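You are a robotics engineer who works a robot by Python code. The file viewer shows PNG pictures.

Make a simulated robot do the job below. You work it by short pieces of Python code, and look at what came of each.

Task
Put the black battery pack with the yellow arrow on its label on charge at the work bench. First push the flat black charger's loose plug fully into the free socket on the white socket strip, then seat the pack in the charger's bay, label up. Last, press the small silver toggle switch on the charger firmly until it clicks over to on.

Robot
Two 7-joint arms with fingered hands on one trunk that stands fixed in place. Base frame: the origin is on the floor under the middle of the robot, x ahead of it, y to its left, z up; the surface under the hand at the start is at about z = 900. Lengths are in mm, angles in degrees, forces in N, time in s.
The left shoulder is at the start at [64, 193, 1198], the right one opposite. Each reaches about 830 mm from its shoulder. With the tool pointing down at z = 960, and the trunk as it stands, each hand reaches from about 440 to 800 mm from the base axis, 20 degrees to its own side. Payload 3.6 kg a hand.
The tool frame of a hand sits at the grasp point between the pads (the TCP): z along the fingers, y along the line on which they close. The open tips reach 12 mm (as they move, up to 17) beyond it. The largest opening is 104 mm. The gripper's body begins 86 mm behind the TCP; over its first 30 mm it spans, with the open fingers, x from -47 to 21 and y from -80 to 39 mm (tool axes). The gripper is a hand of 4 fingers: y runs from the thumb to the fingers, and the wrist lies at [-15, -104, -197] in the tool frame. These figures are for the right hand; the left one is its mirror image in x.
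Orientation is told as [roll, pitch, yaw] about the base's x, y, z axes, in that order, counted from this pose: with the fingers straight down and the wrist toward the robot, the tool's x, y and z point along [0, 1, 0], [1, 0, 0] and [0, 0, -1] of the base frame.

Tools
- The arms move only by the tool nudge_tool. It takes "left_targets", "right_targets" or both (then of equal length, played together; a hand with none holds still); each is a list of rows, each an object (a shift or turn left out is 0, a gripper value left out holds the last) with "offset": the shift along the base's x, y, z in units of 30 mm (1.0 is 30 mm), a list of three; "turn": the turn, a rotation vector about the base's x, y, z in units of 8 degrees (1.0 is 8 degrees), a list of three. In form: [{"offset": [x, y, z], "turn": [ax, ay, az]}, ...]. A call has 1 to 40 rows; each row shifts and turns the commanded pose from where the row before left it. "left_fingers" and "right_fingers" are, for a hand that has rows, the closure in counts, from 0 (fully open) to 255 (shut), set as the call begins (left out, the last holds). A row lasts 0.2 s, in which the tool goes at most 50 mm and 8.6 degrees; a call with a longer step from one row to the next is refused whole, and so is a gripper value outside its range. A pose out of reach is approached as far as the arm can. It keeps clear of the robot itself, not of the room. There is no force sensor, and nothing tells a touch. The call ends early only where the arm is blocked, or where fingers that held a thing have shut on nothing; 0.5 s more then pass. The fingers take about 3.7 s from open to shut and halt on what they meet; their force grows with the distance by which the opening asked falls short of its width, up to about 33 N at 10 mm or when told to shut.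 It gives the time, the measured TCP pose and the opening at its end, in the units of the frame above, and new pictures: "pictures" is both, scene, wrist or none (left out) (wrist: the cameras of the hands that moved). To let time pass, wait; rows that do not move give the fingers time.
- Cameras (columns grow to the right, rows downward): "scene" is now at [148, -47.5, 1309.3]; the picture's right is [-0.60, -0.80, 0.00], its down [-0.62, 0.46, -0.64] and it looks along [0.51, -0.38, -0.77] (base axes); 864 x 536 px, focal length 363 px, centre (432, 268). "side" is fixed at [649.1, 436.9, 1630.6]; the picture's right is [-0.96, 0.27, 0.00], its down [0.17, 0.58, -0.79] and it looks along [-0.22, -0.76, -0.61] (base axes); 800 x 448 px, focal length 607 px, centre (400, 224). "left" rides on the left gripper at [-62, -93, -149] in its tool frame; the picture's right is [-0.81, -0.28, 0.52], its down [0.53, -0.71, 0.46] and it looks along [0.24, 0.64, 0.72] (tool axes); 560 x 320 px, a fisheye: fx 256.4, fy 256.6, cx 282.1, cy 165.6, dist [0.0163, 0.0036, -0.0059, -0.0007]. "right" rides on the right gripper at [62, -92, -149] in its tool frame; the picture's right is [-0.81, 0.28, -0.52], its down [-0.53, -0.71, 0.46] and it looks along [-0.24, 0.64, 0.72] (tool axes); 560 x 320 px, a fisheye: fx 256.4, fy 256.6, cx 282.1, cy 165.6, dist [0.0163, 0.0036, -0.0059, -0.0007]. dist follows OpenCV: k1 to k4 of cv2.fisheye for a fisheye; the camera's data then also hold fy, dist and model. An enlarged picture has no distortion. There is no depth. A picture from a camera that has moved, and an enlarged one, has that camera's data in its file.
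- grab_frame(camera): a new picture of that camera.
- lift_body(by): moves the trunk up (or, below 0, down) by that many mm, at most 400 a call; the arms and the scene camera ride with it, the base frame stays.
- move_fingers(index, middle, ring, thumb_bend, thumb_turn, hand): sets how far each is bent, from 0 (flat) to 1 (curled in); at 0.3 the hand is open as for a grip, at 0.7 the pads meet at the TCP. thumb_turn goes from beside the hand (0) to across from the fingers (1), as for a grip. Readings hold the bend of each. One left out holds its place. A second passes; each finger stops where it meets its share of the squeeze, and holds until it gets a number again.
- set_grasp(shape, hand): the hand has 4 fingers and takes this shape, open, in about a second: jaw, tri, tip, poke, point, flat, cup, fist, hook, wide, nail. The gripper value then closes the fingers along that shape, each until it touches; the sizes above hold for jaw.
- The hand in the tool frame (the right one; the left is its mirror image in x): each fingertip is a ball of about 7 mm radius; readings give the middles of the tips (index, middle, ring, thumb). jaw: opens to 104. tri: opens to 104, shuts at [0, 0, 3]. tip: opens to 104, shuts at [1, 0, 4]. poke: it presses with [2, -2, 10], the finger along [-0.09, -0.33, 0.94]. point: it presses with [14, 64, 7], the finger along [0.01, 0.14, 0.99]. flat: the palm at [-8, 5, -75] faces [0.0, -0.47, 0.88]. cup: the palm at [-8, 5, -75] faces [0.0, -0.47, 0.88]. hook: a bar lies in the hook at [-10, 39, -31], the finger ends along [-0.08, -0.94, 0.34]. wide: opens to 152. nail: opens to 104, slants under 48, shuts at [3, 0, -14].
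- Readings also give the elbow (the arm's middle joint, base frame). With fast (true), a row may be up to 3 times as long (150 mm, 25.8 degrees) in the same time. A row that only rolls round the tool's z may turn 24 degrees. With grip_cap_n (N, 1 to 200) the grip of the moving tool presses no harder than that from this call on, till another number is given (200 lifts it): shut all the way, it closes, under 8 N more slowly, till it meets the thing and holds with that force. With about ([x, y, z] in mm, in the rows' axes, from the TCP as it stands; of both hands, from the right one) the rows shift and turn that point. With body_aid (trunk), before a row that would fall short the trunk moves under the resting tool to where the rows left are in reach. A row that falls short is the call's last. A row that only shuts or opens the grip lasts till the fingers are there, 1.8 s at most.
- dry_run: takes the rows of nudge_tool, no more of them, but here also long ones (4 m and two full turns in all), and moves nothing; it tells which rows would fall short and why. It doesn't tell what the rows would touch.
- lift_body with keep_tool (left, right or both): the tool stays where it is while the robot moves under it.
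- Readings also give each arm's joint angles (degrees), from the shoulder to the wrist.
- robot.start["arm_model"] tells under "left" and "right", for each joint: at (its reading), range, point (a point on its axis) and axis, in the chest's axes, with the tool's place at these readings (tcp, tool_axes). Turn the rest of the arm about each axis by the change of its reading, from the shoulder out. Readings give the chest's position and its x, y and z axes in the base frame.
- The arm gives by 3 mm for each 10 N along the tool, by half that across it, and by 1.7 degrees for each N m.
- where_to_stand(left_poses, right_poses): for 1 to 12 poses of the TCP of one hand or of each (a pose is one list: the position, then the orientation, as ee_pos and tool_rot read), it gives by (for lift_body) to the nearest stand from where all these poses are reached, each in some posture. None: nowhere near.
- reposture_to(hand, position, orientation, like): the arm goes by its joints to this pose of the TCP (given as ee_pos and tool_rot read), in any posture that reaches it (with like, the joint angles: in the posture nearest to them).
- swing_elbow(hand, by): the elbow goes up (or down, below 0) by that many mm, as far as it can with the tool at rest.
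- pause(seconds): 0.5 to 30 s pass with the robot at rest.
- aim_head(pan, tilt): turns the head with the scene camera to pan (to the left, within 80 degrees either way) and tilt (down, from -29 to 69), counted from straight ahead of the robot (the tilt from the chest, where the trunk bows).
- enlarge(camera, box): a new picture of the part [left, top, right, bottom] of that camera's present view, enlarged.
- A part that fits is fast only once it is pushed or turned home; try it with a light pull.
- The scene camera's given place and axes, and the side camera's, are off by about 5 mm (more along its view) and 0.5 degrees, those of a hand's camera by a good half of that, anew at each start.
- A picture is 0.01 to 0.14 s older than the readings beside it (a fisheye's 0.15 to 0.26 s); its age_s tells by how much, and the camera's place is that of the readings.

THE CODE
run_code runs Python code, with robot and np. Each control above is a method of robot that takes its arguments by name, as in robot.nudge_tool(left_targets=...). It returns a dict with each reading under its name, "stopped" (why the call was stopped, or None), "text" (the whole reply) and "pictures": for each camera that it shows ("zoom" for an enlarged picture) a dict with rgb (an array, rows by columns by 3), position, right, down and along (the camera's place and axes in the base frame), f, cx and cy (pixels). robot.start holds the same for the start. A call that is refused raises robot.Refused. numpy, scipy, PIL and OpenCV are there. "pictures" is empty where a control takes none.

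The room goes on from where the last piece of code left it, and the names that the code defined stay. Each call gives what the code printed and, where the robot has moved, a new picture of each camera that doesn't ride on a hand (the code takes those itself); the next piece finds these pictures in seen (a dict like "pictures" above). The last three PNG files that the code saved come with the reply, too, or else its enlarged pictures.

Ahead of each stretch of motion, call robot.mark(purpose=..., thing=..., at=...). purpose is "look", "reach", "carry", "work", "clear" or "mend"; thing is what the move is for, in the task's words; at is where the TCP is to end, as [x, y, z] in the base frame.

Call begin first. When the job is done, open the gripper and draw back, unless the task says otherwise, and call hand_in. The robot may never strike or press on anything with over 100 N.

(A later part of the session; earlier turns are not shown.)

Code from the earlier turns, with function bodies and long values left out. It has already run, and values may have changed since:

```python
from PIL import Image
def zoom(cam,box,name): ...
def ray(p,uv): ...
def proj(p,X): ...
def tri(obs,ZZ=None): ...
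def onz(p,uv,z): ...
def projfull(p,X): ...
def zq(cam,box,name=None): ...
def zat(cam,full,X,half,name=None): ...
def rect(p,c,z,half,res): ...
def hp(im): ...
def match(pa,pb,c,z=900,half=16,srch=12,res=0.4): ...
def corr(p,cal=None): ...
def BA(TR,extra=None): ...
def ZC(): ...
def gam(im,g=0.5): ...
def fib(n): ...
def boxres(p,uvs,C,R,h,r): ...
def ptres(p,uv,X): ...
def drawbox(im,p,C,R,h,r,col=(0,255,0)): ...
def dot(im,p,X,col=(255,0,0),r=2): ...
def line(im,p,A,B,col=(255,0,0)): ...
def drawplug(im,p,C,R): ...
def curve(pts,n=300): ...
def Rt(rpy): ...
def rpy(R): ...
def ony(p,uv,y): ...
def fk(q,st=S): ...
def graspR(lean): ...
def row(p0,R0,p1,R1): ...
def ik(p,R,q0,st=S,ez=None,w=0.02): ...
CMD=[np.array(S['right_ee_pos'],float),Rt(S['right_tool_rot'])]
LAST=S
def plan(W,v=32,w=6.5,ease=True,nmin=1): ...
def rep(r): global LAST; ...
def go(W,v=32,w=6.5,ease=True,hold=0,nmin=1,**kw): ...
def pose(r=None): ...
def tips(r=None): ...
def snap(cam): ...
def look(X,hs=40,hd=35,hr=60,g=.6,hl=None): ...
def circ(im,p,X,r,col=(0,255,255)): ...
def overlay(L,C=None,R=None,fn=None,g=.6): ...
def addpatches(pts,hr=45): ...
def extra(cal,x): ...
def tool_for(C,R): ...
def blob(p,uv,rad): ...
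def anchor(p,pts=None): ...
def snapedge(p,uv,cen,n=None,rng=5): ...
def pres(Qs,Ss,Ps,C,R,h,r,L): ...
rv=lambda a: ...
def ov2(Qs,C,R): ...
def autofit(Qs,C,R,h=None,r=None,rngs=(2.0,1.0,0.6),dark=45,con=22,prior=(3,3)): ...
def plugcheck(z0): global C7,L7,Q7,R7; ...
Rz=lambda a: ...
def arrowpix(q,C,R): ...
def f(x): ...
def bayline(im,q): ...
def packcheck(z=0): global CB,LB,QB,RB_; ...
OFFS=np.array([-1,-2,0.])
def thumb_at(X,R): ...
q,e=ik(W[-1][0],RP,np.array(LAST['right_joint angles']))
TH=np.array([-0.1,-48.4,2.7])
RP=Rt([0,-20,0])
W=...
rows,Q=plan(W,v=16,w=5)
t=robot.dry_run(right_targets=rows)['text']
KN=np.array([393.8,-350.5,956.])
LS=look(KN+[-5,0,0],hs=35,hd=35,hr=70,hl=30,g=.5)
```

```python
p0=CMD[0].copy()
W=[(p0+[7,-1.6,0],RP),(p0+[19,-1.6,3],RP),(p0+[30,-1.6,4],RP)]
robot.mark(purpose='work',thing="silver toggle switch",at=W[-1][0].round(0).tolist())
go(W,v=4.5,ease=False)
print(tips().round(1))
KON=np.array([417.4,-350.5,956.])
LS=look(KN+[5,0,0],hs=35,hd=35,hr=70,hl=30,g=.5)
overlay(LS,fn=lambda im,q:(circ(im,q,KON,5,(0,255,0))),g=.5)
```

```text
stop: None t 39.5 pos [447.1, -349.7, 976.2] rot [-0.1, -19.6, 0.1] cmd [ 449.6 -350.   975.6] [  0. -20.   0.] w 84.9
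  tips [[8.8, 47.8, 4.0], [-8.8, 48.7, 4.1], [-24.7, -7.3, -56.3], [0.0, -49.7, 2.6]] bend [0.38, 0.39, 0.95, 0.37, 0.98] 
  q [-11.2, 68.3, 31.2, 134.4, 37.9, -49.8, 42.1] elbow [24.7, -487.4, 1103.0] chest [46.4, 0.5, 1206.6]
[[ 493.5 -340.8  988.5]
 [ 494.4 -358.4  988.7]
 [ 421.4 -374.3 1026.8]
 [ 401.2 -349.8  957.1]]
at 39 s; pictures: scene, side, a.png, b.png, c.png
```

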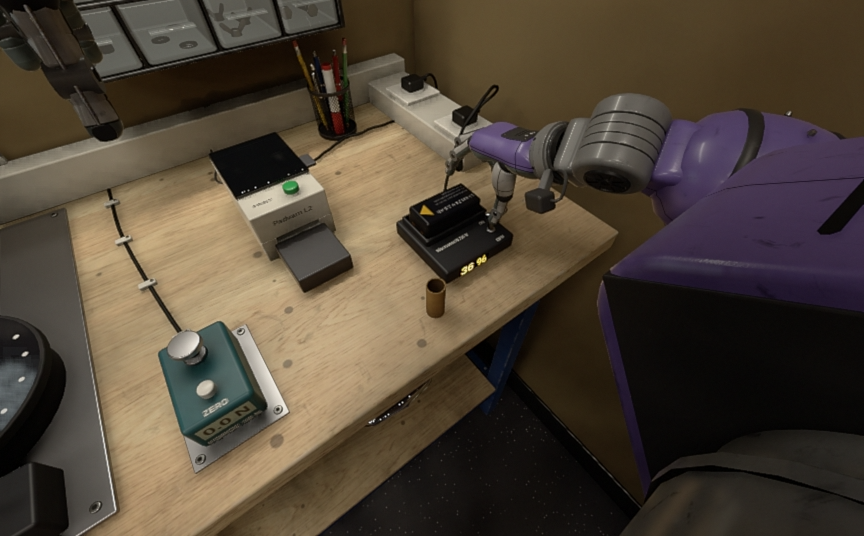

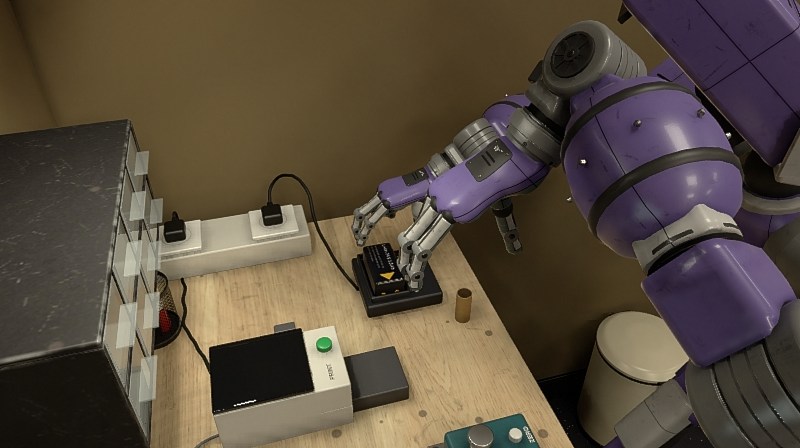

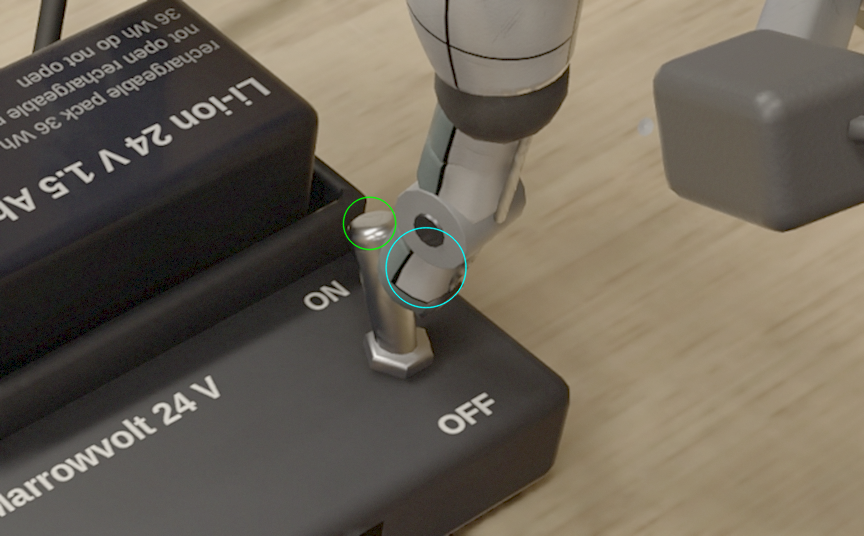

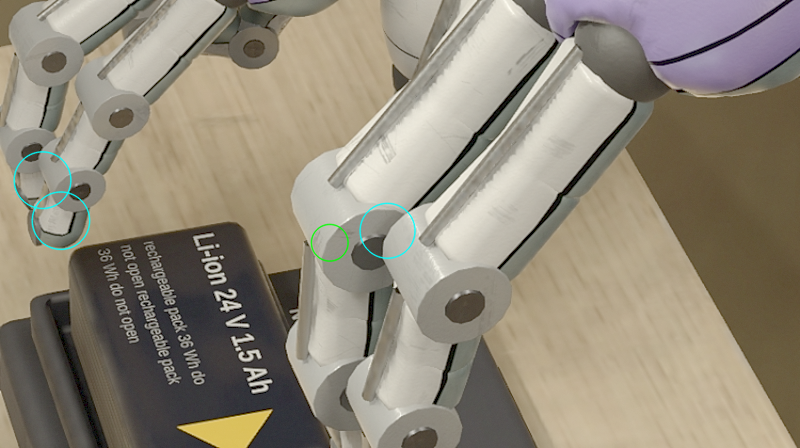

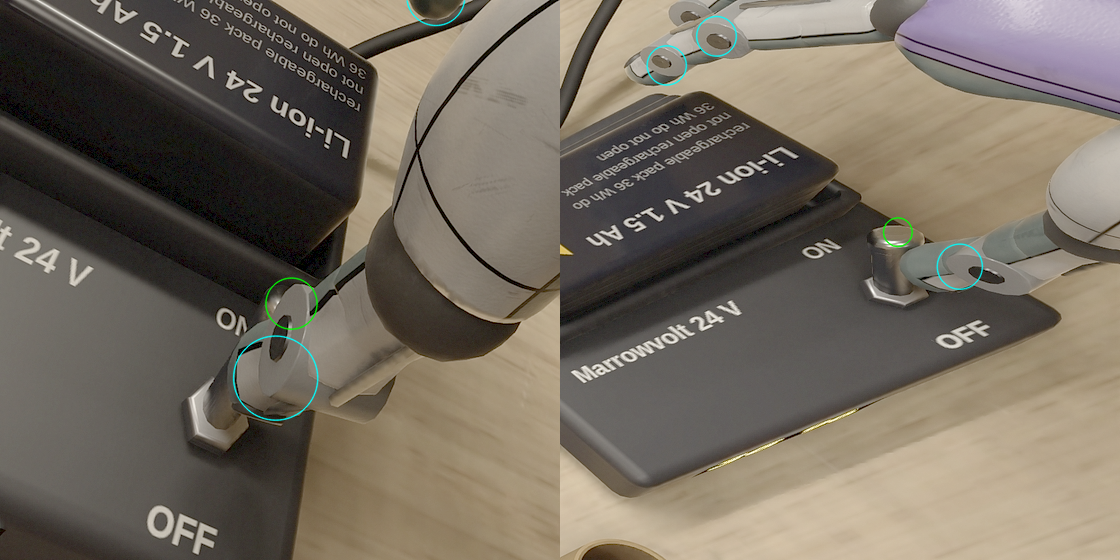

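```python
p0=CMD[0].copy()
W=[(p0+[-7,0,25],Rt([0,-19,0])),(np.array([420,-352,1110.]),Rt([0,-5,0]))]
rows,Q=plan(W,v=28);t=robot.dry_run(right_targets=rows)['text'];assert 'every row' in t
robot.mark(purpose='clear',thing="silver toggle switch",at=W[-1][0].round(0).tolist())
go(W,v=28,right_fingers=0)
plugcheck(12);a=L7[0]['rgb'];b=L7[1]['rgb']
packcheck()
c=zq('scene',[385,165,525,325])
Image.fromarray(gam(a,.7)).save('a.png');Image.fromarray(gam(np.vstack([b,LB[1]['rgb']]),.7)).save('b.png');Image.fromarray(gam(c['rgb'],.7)).save('c.png')
```

```text
stop: None t 41.3 pos [419.0, -351.7, 1109.7] rot [-0.2, -5.0, -0.1] cmd [ 420. -352. 1110.] [ 0. -5.  0.] w 102.8
  tips [[7.5, 56.7, 3.7], [-9.1, 59.3, 3.9], [-24.7, -7.3, -56.3], [0.2, -59.5, 2.0]] bend [0.31, 0.3, 0.95, 0.29, 0.98] 
  q [-3.2, 83.4, 54.4, 129.9, 77.5, -79.0, 35.2] elbow [71.3, -504.4, 1179.1] chest [46.4, 0.5, 1206.6]
fit [ 0.17 -0.05 -0.4   0.27 -0.21  0.43] [33, 46, 21] med 0.07
[ 0.17386092 -0.04983364 11.59549735]
arrow offs [[0.1, 0.9, 0.1], [-0.5, 0.8, 0.1], [0.1, 0.5, -0.1]]
fit [-0.37  0.22 -0.28 -0.65  0.22 -1.62] [28, 16] med 0.08
[-0.46910003  0.97026116 -0.26249174]
at 41 s; pictures: scene, side, a.png, b.png, c.png
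```

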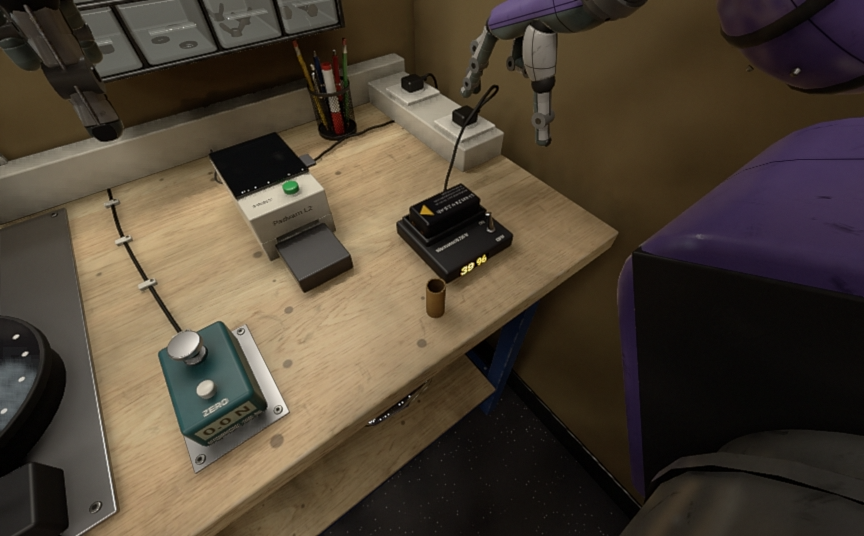

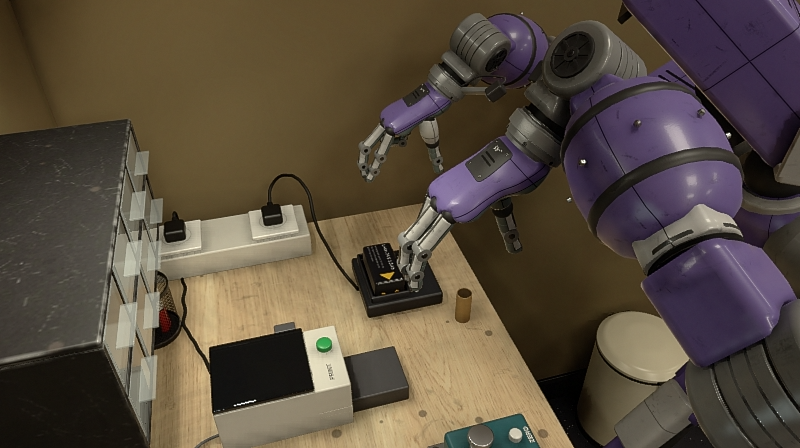

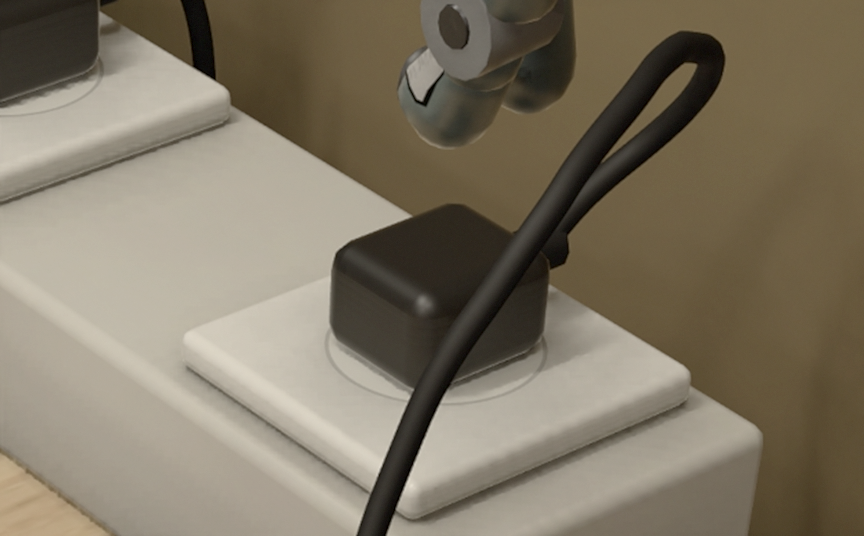

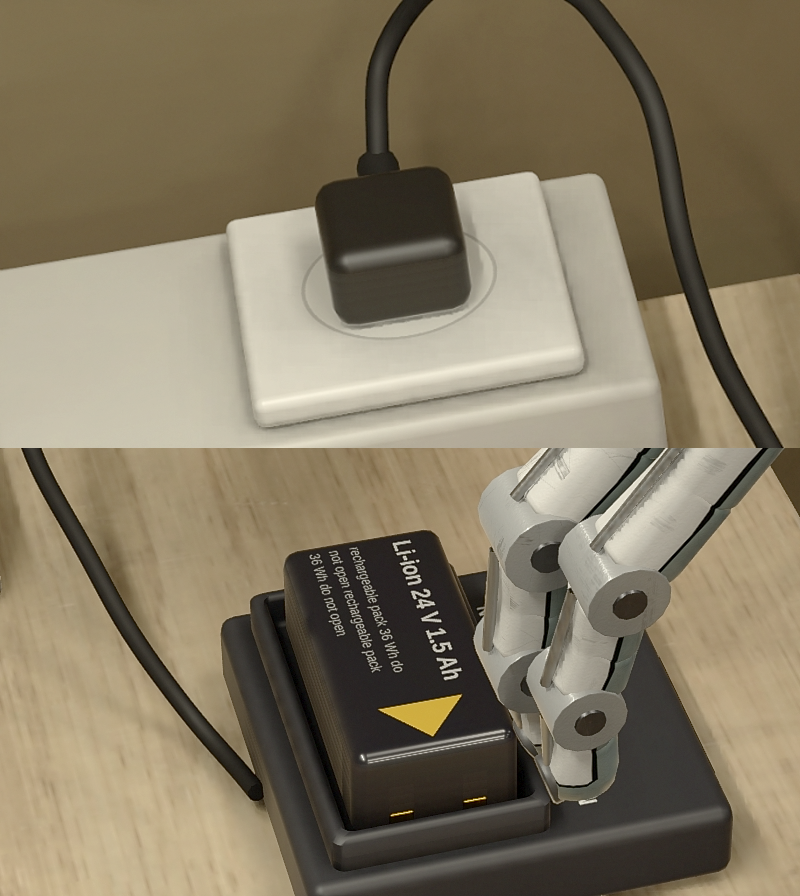

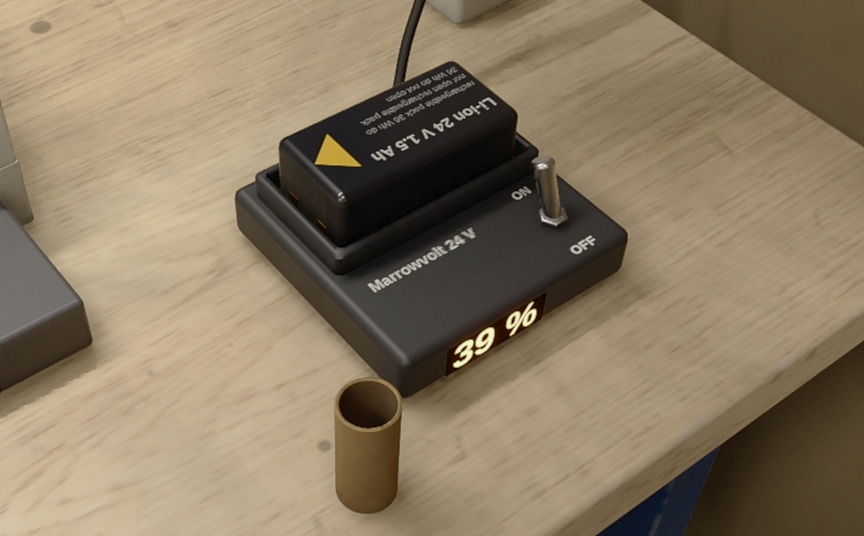

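Request:
hand_in()

```text
Handed in.
```

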